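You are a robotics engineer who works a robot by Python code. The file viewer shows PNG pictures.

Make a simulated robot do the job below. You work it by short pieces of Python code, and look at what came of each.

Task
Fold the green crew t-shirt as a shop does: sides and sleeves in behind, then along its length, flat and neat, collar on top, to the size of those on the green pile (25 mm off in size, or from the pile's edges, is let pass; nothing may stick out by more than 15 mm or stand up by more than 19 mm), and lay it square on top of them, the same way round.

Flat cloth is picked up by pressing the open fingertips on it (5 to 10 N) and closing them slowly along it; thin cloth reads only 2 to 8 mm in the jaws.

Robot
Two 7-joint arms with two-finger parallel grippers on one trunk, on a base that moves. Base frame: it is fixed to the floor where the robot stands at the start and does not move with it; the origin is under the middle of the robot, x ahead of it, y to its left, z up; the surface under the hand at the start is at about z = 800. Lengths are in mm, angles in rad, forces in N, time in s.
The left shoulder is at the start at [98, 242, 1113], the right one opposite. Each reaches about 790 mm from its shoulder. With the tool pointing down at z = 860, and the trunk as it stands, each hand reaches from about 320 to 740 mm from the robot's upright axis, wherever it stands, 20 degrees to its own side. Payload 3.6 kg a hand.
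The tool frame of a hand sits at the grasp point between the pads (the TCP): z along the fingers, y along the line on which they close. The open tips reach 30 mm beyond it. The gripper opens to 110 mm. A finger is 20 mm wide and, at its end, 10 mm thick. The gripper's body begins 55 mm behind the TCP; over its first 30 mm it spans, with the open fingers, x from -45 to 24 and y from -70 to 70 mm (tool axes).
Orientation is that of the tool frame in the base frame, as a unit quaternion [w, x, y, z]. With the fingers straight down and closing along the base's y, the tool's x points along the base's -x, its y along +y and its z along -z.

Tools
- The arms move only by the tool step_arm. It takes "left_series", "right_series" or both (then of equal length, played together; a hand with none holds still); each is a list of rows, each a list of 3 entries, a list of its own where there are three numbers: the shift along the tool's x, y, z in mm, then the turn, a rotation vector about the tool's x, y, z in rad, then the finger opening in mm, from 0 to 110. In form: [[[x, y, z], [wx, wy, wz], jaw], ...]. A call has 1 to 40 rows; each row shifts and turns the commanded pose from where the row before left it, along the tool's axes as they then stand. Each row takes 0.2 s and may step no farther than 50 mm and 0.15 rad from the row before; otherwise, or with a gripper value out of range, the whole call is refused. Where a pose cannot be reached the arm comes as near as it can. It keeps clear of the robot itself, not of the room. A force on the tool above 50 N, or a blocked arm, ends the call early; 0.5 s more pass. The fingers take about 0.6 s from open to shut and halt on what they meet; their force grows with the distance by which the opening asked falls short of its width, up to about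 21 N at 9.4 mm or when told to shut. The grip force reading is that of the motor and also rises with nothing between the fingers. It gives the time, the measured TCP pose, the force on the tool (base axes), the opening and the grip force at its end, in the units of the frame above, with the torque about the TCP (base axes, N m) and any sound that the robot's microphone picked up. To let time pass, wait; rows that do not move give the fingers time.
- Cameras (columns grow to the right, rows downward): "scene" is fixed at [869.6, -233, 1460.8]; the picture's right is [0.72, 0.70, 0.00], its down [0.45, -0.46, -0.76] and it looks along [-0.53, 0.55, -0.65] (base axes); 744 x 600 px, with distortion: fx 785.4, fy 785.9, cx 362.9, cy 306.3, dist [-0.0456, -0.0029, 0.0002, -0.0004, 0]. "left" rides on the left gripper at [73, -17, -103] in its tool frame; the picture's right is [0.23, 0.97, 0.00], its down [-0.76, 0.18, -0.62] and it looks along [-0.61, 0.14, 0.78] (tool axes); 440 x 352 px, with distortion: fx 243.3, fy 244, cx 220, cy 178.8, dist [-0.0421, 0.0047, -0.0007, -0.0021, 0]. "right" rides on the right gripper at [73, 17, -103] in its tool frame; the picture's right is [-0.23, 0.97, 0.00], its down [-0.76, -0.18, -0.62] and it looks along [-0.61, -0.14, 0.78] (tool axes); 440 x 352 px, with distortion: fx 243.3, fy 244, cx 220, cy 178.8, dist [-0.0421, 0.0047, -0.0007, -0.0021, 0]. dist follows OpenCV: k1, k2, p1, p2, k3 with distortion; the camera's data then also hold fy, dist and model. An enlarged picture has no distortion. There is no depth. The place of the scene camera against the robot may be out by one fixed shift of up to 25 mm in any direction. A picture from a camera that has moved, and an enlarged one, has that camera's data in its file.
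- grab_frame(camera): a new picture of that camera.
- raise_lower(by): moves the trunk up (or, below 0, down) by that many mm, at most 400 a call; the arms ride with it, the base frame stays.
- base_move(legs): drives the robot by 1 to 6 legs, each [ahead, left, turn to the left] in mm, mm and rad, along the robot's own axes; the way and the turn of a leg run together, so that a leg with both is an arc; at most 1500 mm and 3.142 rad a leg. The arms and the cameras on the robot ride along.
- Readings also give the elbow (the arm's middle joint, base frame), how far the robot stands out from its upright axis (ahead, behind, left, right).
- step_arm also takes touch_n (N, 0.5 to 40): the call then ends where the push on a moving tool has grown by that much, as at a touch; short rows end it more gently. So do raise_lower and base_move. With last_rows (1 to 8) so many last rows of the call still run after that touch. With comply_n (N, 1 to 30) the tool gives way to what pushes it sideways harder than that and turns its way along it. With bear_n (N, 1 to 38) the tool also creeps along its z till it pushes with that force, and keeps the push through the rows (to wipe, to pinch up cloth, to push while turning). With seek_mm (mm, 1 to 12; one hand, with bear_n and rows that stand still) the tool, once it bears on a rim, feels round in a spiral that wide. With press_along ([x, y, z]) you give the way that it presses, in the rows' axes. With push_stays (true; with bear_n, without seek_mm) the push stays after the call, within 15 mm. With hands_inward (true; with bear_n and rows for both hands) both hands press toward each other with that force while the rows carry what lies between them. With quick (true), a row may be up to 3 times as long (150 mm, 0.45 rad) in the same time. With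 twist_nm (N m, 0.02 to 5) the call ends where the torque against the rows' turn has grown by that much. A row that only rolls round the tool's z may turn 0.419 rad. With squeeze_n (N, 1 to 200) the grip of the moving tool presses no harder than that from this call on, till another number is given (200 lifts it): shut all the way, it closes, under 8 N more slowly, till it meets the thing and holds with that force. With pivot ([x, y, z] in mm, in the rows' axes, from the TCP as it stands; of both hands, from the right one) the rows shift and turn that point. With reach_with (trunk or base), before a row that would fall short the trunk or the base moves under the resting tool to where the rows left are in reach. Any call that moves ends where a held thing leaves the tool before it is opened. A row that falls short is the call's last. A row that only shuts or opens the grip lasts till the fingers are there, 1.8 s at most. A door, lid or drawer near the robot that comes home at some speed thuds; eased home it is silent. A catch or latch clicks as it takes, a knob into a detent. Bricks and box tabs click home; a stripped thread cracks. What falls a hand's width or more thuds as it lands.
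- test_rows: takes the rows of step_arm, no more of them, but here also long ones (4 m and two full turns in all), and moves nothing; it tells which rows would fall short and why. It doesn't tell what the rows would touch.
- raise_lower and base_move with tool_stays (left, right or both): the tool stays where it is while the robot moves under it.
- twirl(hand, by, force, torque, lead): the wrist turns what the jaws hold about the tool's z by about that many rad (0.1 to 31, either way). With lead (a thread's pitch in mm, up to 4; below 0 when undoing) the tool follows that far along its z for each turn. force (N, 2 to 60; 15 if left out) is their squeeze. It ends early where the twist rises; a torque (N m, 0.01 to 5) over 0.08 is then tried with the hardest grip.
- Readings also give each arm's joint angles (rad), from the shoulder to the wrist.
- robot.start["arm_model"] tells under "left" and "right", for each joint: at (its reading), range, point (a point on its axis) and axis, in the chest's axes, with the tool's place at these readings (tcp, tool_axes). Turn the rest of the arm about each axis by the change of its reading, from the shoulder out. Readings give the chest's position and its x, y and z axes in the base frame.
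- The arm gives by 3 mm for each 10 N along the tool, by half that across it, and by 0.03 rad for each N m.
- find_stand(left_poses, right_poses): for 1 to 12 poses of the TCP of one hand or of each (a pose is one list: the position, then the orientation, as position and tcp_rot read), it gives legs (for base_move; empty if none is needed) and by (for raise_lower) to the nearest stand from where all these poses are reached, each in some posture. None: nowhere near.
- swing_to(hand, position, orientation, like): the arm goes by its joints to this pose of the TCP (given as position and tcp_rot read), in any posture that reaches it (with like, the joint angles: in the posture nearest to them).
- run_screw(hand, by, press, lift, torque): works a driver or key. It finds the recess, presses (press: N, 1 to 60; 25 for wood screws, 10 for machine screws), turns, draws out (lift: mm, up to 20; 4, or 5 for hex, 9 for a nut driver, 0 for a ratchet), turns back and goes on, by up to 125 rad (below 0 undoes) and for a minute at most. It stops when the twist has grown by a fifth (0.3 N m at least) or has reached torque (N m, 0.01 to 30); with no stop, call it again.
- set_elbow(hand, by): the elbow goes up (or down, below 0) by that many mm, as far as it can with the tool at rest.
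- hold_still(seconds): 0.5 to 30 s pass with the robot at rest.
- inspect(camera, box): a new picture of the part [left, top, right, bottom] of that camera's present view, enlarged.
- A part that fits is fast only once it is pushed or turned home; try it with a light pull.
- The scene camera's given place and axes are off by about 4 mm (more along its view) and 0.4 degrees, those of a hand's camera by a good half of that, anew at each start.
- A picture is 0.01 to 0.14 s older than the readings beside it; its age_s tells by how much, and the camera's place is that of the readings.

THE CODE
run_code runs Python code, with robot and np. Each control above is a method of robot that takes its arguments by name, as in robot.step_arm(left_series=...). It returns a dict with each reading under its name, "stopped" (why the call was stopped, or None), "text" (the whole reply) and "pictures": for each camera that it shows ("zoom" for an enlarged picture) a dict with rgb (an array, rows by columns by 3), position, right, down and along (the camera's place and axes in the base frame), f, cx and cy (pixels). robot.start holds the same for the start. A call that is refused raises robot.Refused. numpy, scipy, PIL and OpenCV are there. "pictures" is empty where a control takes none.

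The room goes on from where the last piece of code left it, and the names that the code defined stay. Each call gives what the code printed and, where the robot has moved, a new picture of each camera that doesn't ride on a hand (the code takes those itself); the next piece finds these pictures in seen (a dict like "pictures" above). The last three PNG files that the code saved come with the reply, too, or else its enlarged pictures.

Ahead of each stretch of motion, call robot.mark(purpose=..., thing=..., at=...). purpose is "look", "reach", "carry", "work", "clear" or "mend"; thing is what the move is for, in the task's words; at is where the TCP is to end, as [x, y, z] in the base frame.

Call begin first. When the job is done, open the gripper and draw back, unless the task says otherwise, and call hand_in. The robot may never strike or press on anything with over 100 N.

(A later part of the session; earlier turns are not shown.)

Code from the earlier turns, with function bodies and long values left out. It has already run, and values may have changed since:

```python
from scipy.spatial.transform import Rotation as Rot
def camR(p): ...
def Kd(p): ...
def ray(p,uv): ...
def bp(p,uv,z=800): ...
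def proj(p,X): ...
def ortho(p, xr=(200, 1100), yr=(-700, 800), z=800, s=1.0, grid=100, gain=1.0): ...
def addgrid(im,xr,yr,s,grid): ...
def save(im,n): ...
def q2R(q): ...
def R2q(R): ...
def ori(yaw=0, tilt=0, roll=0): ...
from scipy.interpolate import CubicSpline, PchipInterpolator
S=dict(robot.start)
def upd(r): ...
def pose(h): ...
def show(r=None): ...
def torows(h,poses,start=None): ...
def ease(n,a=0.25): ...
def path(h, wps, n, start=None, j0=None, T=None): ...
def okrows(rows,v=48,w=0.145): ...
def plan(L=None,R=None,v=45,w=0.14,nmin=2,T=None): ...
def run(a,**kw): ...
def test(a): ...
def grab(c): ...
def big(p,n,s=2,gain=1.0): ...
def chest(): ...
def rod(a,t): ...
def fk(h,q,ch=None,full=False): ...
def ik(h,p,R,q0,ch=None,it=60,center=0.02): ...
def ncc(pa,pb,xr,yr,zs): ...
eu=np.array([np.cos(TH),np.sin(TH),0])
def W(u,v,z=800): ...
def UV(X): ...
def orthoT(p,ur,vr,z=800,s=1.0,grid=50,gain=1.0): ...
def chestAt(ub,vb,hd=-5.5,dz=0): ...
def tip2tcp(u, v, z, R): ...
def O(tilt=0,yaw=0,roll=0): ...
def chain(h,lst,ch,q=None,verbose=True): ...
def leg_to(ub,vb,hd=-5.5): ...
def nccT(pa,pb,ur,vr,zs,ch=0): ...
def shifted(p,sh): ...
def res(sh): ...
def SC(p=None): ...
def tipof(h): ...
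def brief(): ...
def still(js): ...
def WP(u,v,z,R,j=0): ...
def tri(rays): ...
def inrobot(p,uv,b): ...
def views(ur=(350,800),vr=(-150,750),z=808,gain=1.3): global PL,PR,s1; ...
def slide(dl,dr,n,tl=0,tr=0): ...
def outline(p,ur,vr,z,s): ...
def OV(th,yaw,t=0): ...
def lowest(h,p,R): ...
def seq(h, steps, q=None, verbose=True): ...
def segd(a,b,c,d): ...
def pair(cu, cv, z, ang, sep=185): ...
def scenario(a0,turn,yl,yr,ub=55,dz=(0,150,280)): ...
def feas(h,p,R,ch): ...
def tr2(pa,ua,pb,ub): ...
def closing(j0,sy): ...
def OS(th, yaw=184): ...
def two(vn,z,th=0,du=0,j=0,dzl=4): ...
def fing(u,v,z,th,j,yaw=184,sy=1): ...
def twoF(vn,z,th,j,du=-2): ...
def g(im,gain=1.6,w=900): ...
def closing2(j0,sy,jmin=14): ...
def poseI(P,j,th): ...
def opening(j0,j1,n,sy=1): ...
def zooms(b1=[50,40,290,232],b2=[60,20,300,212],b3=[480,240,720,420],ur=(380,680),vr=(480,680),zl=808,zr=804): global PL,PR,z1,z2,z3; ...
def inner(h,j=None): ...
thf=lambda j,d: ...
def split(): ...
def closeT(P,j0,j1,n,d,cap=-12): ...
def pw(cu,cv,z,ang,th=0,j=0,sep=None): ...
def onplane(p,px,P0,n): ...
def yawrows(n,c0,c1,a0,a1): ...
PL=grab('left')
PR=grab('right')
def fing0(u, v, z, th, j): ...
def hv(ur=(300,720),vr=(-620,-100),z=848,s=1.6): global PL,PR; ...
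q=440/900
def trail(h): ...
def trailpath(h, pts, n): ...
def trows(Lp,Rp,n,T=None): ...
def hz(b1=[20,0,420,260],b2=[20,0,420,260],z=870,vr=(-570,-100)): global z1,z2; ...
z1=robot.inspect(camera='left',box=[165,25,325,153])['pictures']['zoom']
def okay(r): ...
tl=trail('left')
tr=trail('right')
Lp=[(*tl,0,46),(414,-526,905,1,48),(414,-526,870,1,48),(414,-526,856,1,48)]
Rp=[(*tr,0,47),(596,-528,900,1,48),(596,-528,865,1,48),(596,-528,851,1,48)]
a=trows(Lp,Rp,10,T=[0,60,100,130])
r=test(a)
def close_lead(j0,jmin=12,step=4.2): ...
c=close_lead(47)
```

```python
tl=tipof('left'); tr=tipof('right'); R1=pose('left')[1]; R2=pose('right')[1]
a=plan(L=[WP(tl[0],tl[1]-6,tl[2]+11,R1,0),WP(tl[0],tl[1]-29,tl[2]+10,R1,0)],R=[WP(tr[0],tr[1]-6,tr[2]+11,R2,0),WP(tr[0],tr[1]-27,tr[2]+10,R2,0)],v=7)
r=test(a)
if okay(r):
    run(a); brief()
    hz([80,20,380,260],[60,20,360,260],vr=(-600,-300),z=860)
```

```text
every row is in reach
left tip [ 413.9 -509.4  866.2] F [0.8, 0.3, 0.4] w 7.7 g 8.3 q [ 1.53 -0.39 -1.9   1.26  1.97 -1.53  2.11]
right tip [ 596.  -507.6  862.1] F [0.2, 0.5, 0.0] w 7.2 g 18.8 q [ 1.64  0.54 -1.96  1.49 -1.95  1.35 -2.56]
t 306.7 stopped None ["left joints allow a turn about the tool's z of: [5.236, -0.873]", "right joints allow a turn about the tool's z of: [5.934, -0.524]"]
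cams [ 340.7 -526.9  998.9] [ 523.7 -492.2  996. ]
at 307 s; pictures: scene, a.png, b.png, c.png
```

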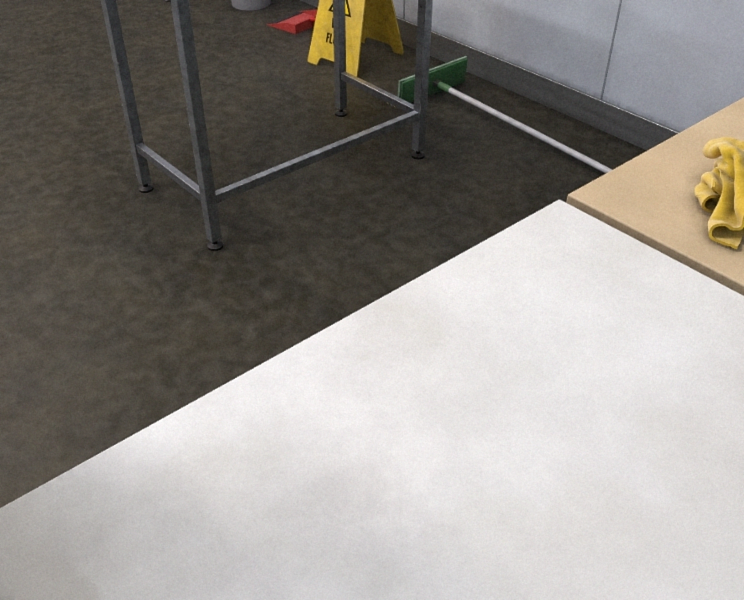

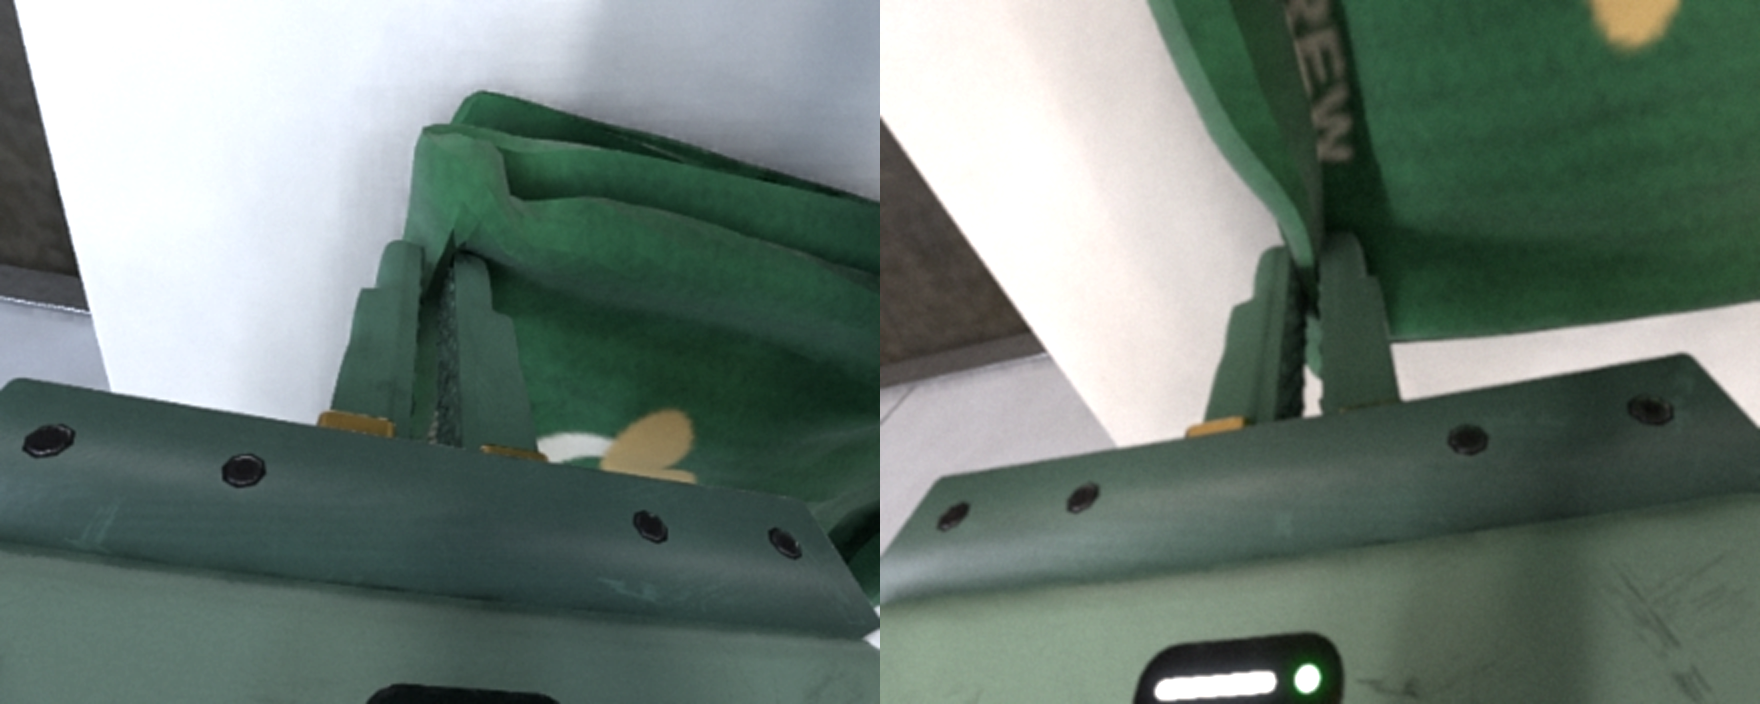

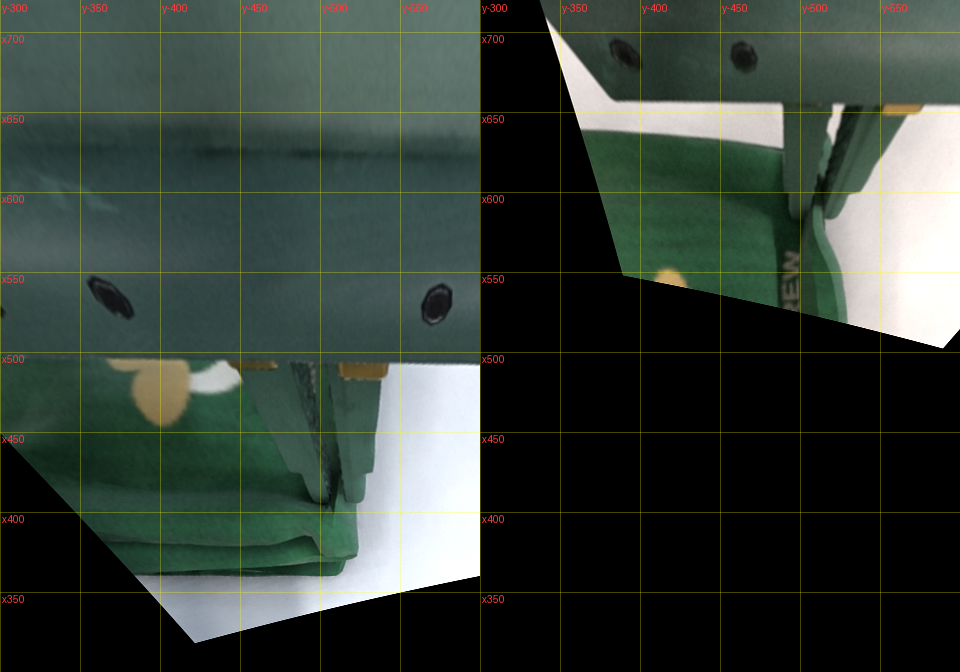

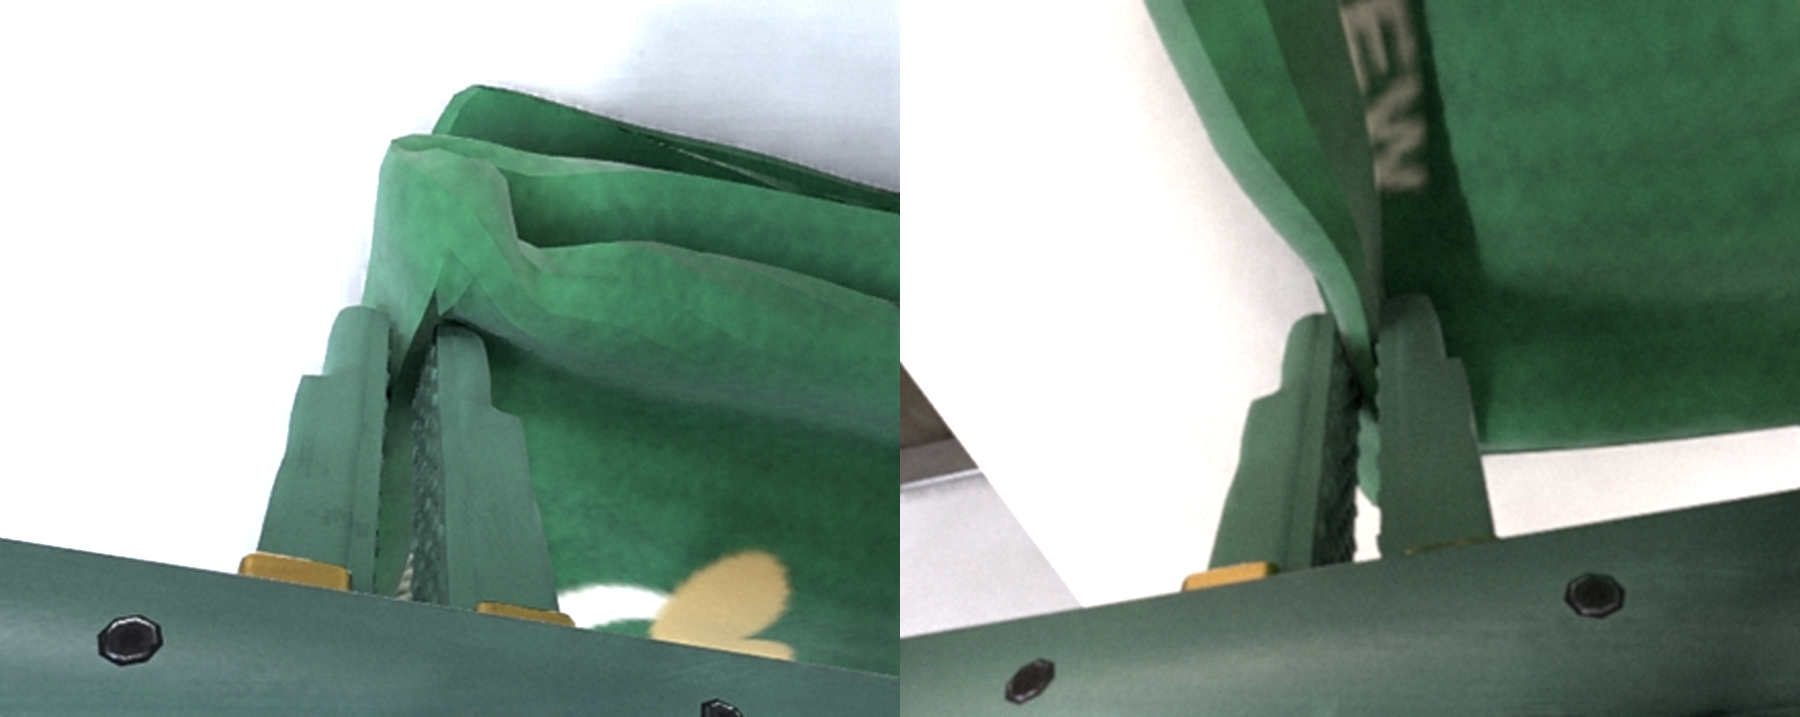

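```python
def lead0(u,v,z,th,j):
    R=Rot.from_rotvec(np.radians(th)*eu)*O(0,0); return (W(u,v,z)-R.apply([0,(j/2+5),30]),R,j)
def leadof(h):
    p,R=pose(h); return UV(p+R.apply([0,(S[h+'_width']/2+5),30]))
def lrows(Lp,Rp,n,T):
    a={}; T=np.array(T,float)/T[-1]
    for h,P in (('left',Lp),('right',Rp)):
        if P:
            f=PchipInterpolator(T,np.array(P,float)); a[h+'_series']=torows(h,[lead0(*f(s)) for s in ease(n)])
    return a
tl=leadof('left'); tr=leadof('right'); print(tl,tr)
Lp=[(*tl,1,8),(414,tl[1]-1,866,-4,32),(414,tl[1]-2,868,-7,54),(414,tl[1],905,-6,56),(414,-470,975,0,56)]
Rp=[(*tr,1,8),(596,tr[1]-1,862,-4,32),(596,tr[1]-2,864,-7,54),(596,tr[1],900,-6,56),(596,-470,970,0,56)]
a=lrows(Lp,Rp,12,[0,35,70,115,200]); r=test(a)
if okay(r):
    robot.mark(purpose='clear',thing='fold edge of the green t-shirt: let go',at=[float(x) for x in lead0(*Lp[-1])[0]])
    run(a); brief()
    hz([20,0,420,260],[20,0,420,260],vr=(-600,-120),z=865)
```

```text
[ 413.9 -500.6  866.3] [ 595.9 -499.   862.2]
every row is in reach
left tip [ 413.8 -502.8  975.8] F [0.3, -0.1, 0.7] w 54.7 g 0.0 q [ 1.78 -0.32 -1.74  1.42  2.19 -1.65  2.21]
right tip [ 595.6 -503.2  970.2] F [0.4, -0.2, 0.2] w 54.5 g 0.1 q [ 1.87  0.57 -1.94  1.61 -1.88  1.55 -2.59]
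t 309.9 stopped None ["left joints allow a turn about the tool's z of: [5.76, -1.047]", "right joints allow a turn about the tool's z of: [6.109, -0.349]"]
cams [ 339.9 -518.9 1108. ] [ 522.2 -485.5 1103.2]
at 310 s; pictures: scene, a.png, b.png, c.png
```

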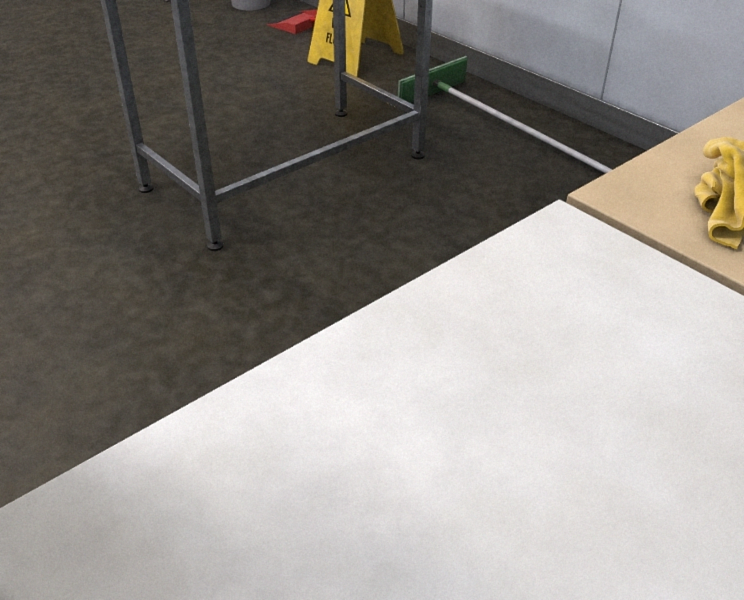

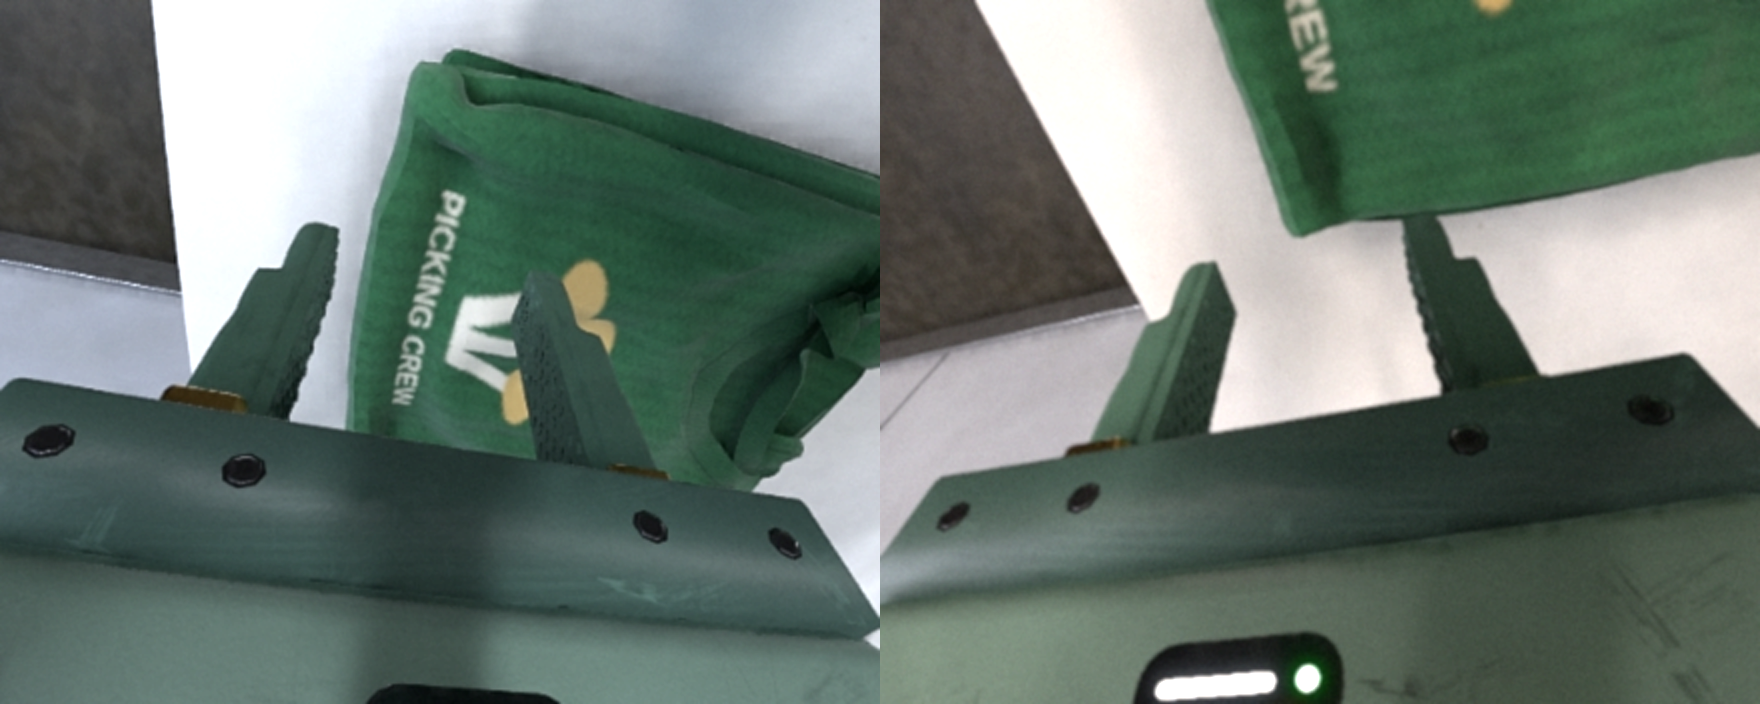

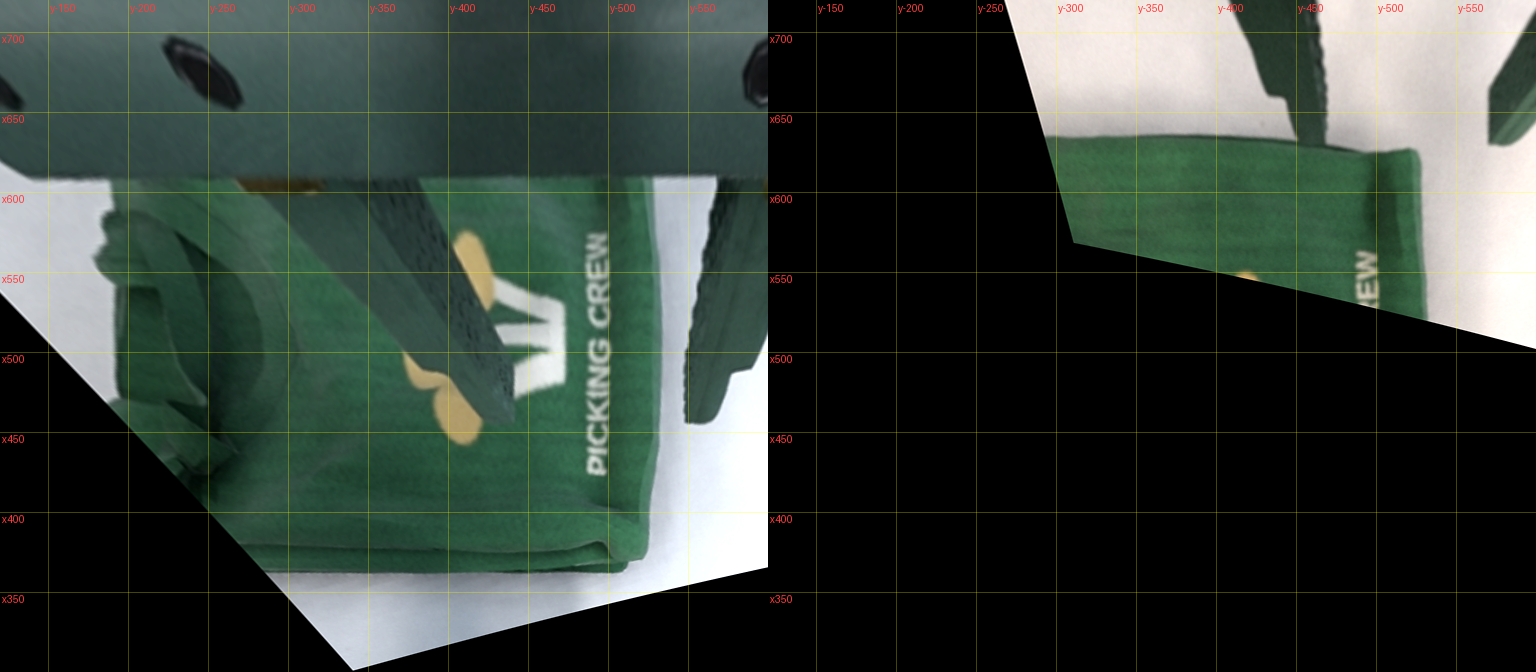

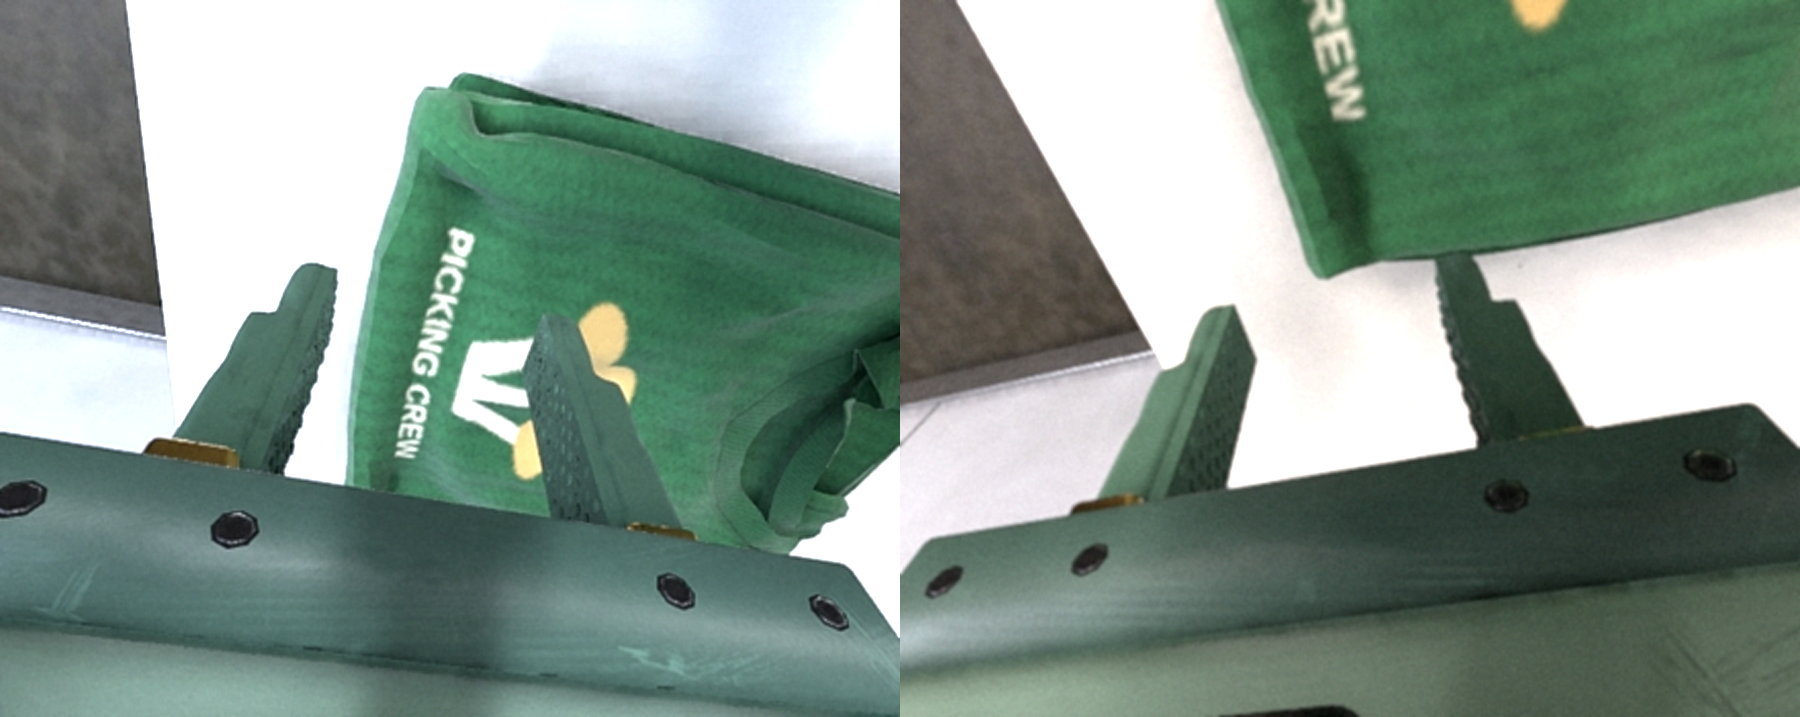

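```python
lg=leg_to(76,-150,-5.3); print(lg)
robot.mark(purpose='reach',thing='collar tips of the green t-shirt',at=[float(x) for x in W(414,-313,1005)])
upd(robot.base_move(legs=[lg])); brief(); print(UV(np.r_[S['robot x, y, heading'][:2],0]),np.degrees(S['robot x, y, heading'][2]))
hz([120,0,400,224],[120,0,400,224],vr=(-560,-120),z=865)
```

```text
[-0.8155580714296822, 189.3798109342398, -0.007502450355699464]
left tip [ 410.  -312.8  975.8] F [0.4, 0.3, 0.5] w 54.7 g 0.0 q [ 1.78 -0.32 -1.74  1.42  2.18 -1.65  2.21]
right tip [ 591.7 -314.6  970.1] F [0.3, 0.5, 0.2] w 54.5 g 0.1 q [ 1.87  0.57 -1.94  1.6  -1.88  1.55 -2.59]
t 311.3 stopped None []
[  72.9 -151.1    0. ] -4.870141258611998
cams [ 336.3 -328.2 1108.3] [ 518.6 -295.6 1102.9]
at 311 s; pictures: scene, a.png, b.png, c.png
```

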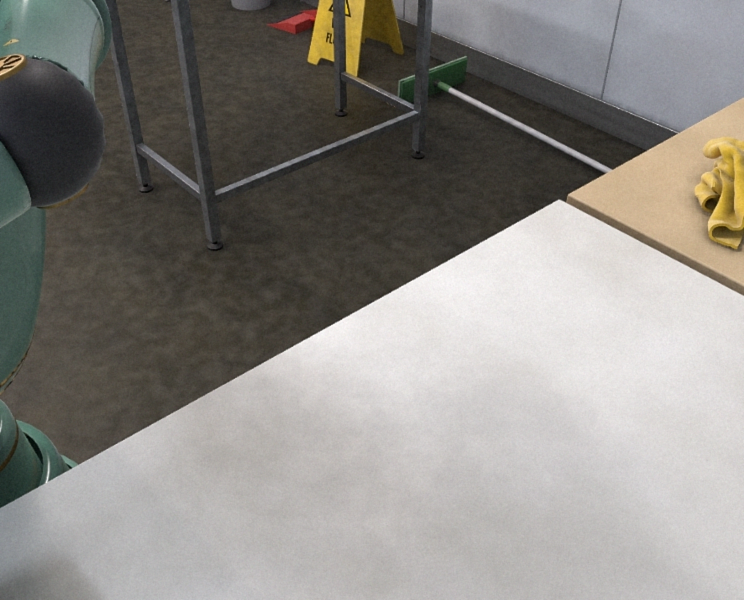

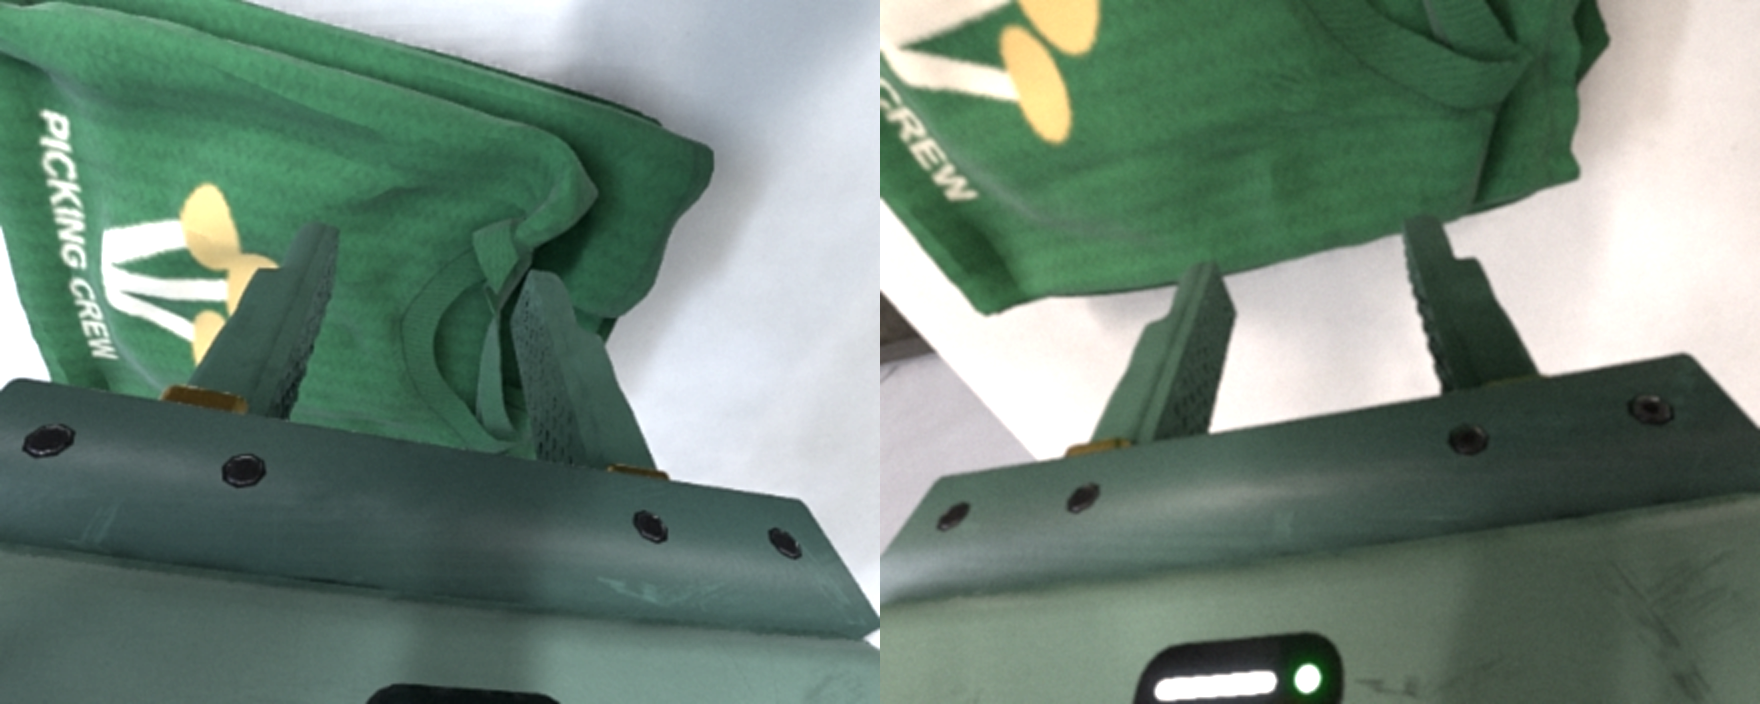

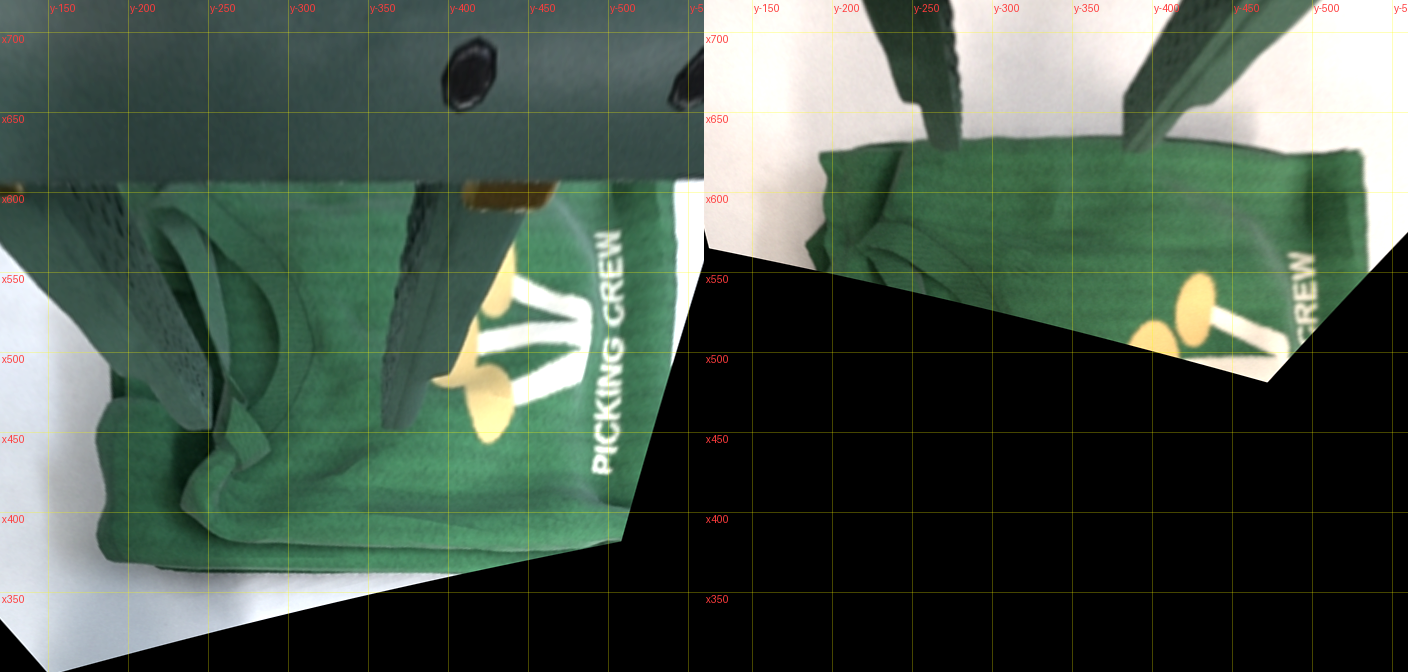

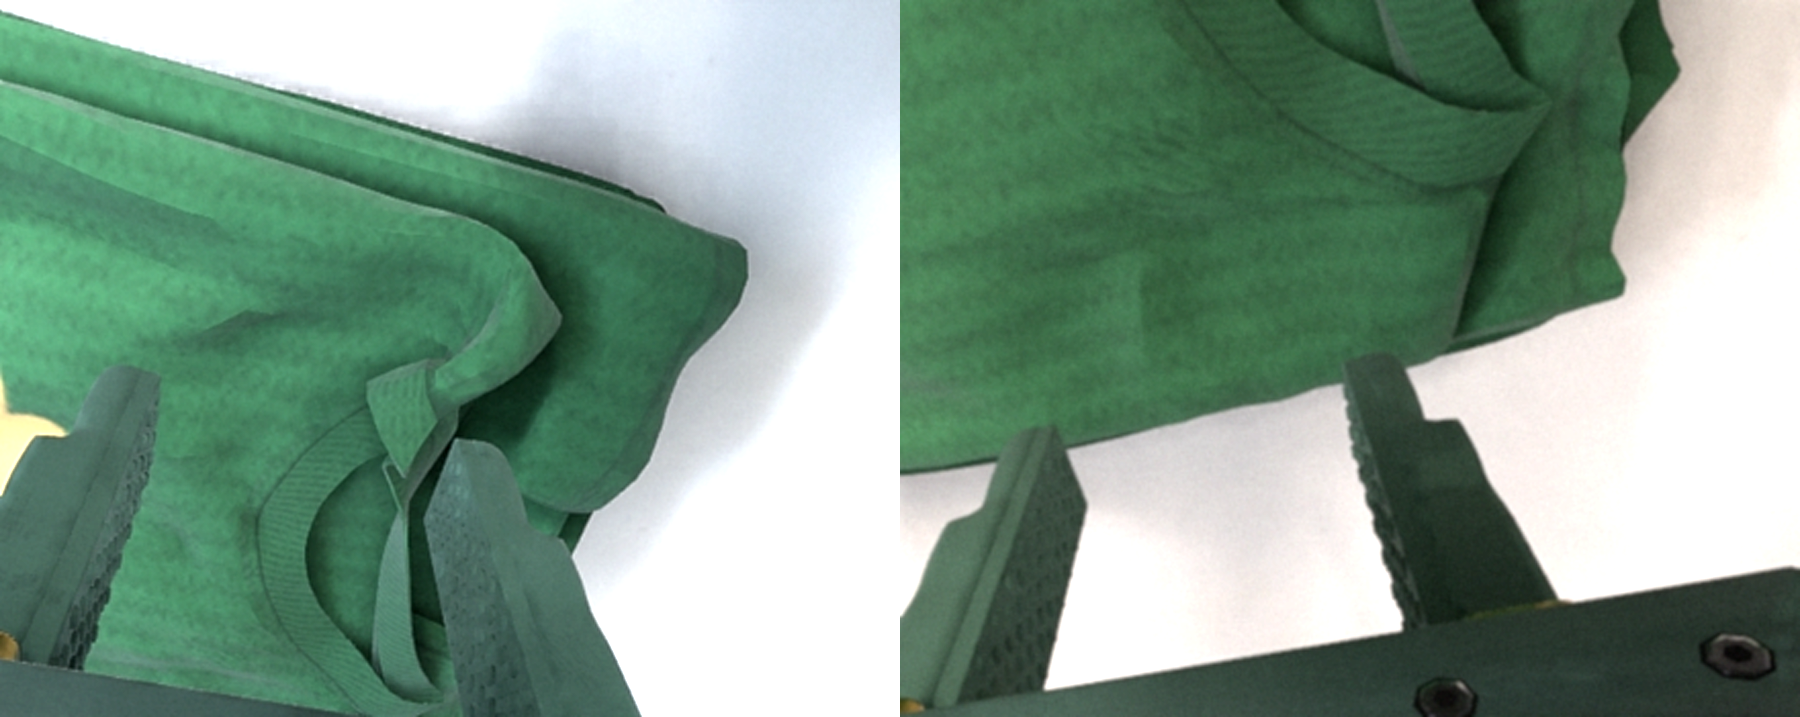

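```python
PL4,PR4,z1_4=PL,PR,z1
tl=trail('left'); tr=trail('right')
Lp=[(*tl,0,55),(426,-312,945,0,50),(431,-307,915,0,50)]
Rp=[(*tr,0,55),(600,-270,925,8,60),(603,-250,885,12,60)]
a=trows(Lp,Rp,8,T=[0,70,115]); r=test(a)
if okay(r):
    run(a); brief(); print(trail('left'),trail('right'))
    hz([100,40,340,232],[60,20,340,244],vr=(-400,-120),z=885)
```

```text
every row is in reach
left tip [ 430.5 -279.2  914.4] F [0.2, 0.0, 0.4] w 51.8 g 0.1 q [ 1.66 -0.22 -1.83  1.47  2.03 -1.56  2.14]
right tip [ 602.9 -217.7  892.2] F [0.2, 0.2, 0.4] w 60.5 g 0.1 q [ 1.6   0.41 -1.82  1.41 -1.84  1.29 -2.52]
t 313.3 stopped None ["left joints allow a turn about the tool's z of: [5.411, -1.047]", "right joints allow a turn about the tool's z of: [5.934, -0.524]"]
[ 430.4 -310.1  914.4] [ 602.7 -252.1  884.6]
cams [ 356.6 -295.5 1046.6] [ 530.3 -228.6 1026.4]
at 313 s; pictures: scene, a.png, b.png, c.png
```

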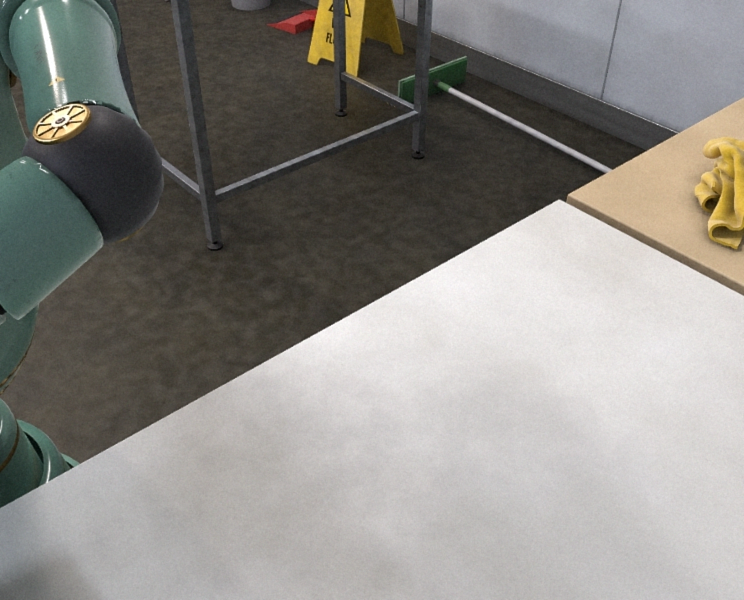

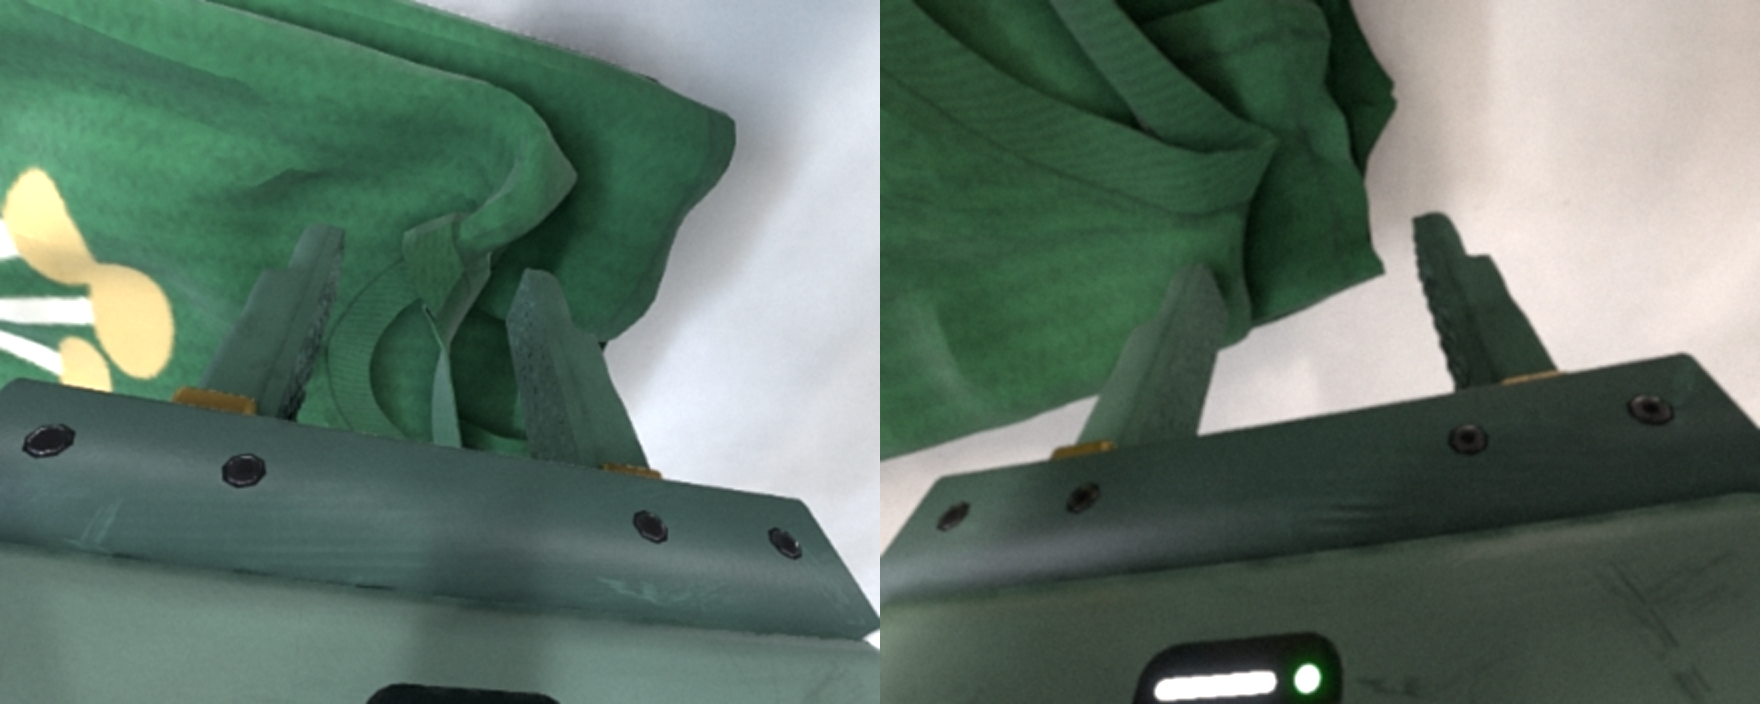

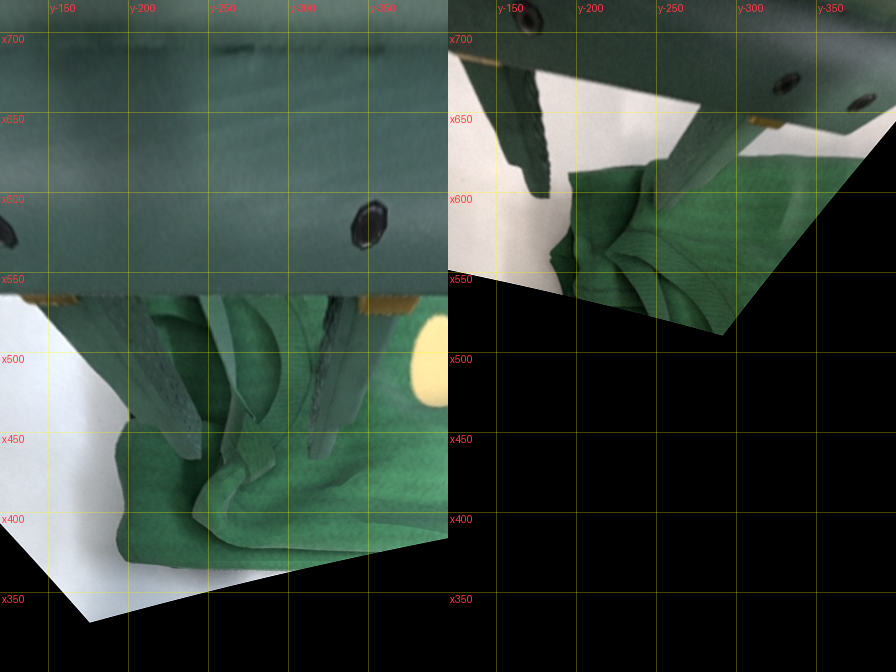

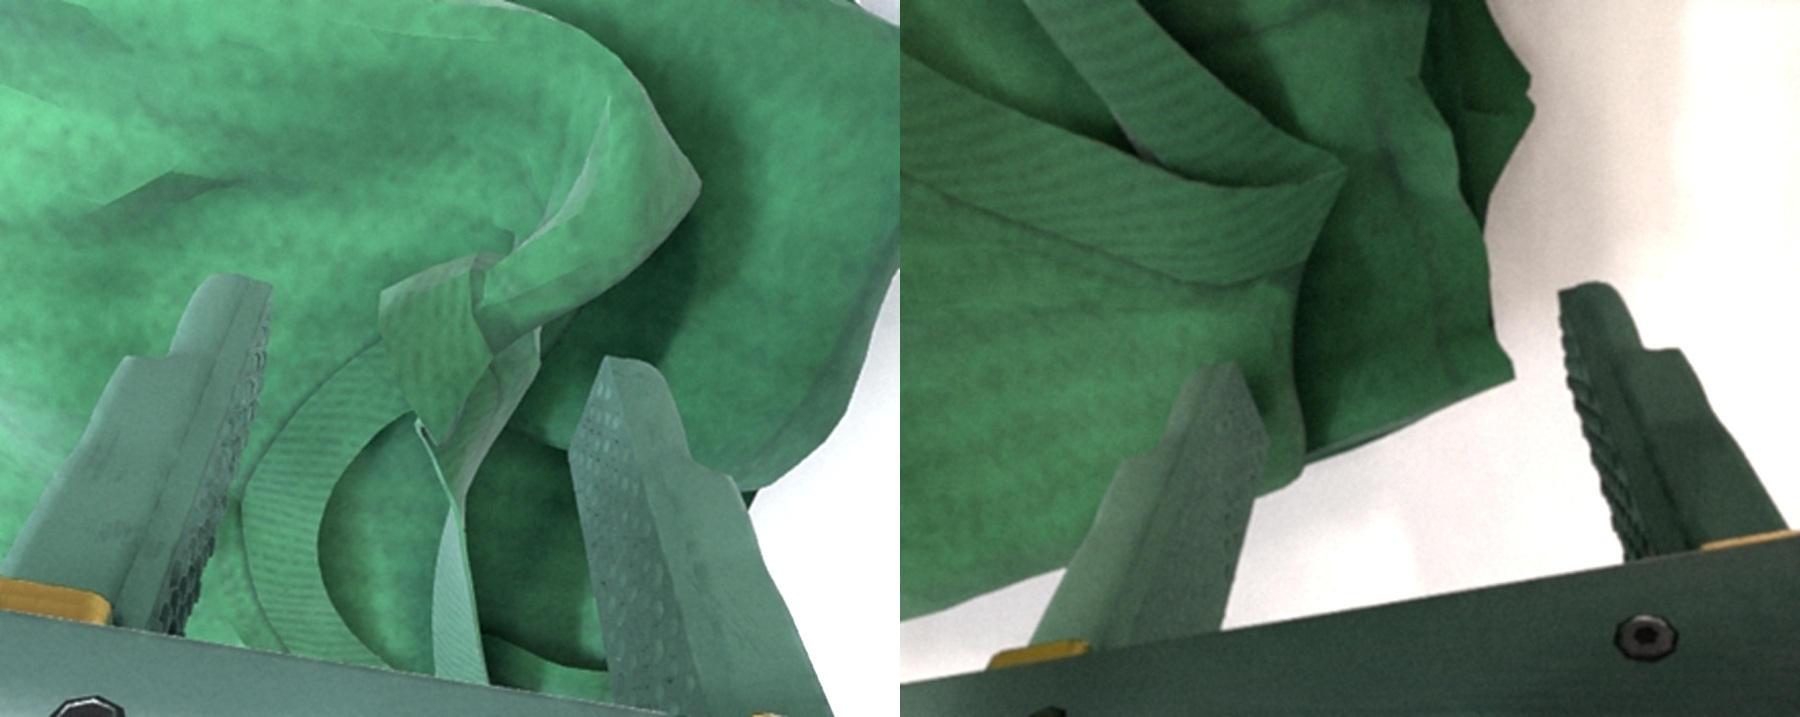

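```python
for nm,a_,b_ in [('band corner',(367,383),(381,291)),('apex',(406,480),(440,445)),('shoulder point',(562,318),(701,182)),('seam/band',(438,417),(493,357)),('front neck',(305,555),(318,545))]:
    print(nm,tr2(z1_4,(a_[0]*q,a_[1]*q),z1,(b_[0]*q,b_[1]*q)))
for nm,a_,b_ in [('far tip',(1528,61),(1275,143)),('far hem corner',(1579,178),(1385,273)),('far band/seam',(1497,108),(1249,205)),('pile tip',(1610,43),(1397,105))]:
    print(nm,tr2(PR4,((a_[0]-880)/2,a_[1]/2),PR,((b_[0]-880)/2,b_[1]/2)))
```

```text
band corner (array([ 430.5, -291.6,  885.3]), 0.3)
apex (array([ 448.6, -275.4,  907.6]), 0.9)
shoulder point (array([ 398.5, -238.5,  881. ]), 0.3)
seam/band (array([ 429.4, -270.5,  903. ]), 0.6)
front neck (array([ 515.1, -293.8,  865.6]), 1.3)
far tip (array([ 567.4, -217.2,  866.7]), 0.2)
far hem corner (array([ 628.4, -188.1,  857.7]), 0.1)
far band/seam (array([ 583.1, -230.9,  867.3]), 0.2)
pile tip (array([ 576.5, -164. ,  826.3]), 0.2)
at 313 s; pictures: none, as the robot has not moved
```

```python
tl=trail('left'); tr=trail('right')
Lp=[(*tl,0,51),(436,-307,895,0,50),(437,-306,881,0,50)]
Rp=[(*tr,12,60),(604,-252,865,12,60),(604,-252,850.5,12,60)]
a=trows(Lp,Rp,7,T=[0,20,40])
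a['left_series']+=still([36,22,12,0,0]); a['right_series']+=still([60]*5)
r=test(a)
if okay(r):
    robot.mark(purpose='reach',thing='near collar tip and far shoulder of the green t-shirt',at=[float(x) for x in W(437,-276,911)])
    run(a); brief(); print(trail('left'),trail('right'))
    hz([100,40,340,232],[60,20,340,244],vr=(-400,-120),z=860)
```

```text
every row is in reach
left tip [ 437.4 -276.3  881.4] F [0.5, 0.0, 0.3] w 3.8 g 4.2 q [ 1.59 -0.22 -1.87  1.41  1.97 -1.53  2.09]
right tip [ 603.7 -218.2  858.4] F [0.1, -0.6, 2.1] w 60.5 g 0.0 q [ 1.54  0.37 -1.84  1.34 -1.86  1.25 -2.53]
t 321.7 stopped None ["left joints allow a turn about the tool's z of: [5.236, -1.047]", "right joints allow a turn about the tool's z of: [5.934, -0.349]"]
[ 437.3 -283.2  881.4] [ 604.  -252.7  851.4]
cams [ 364.  -293.6 1014.2] [ 531.1 -227.9  992.7]
at 323 s; pictures: scene, a.png, b.png, c.png
```

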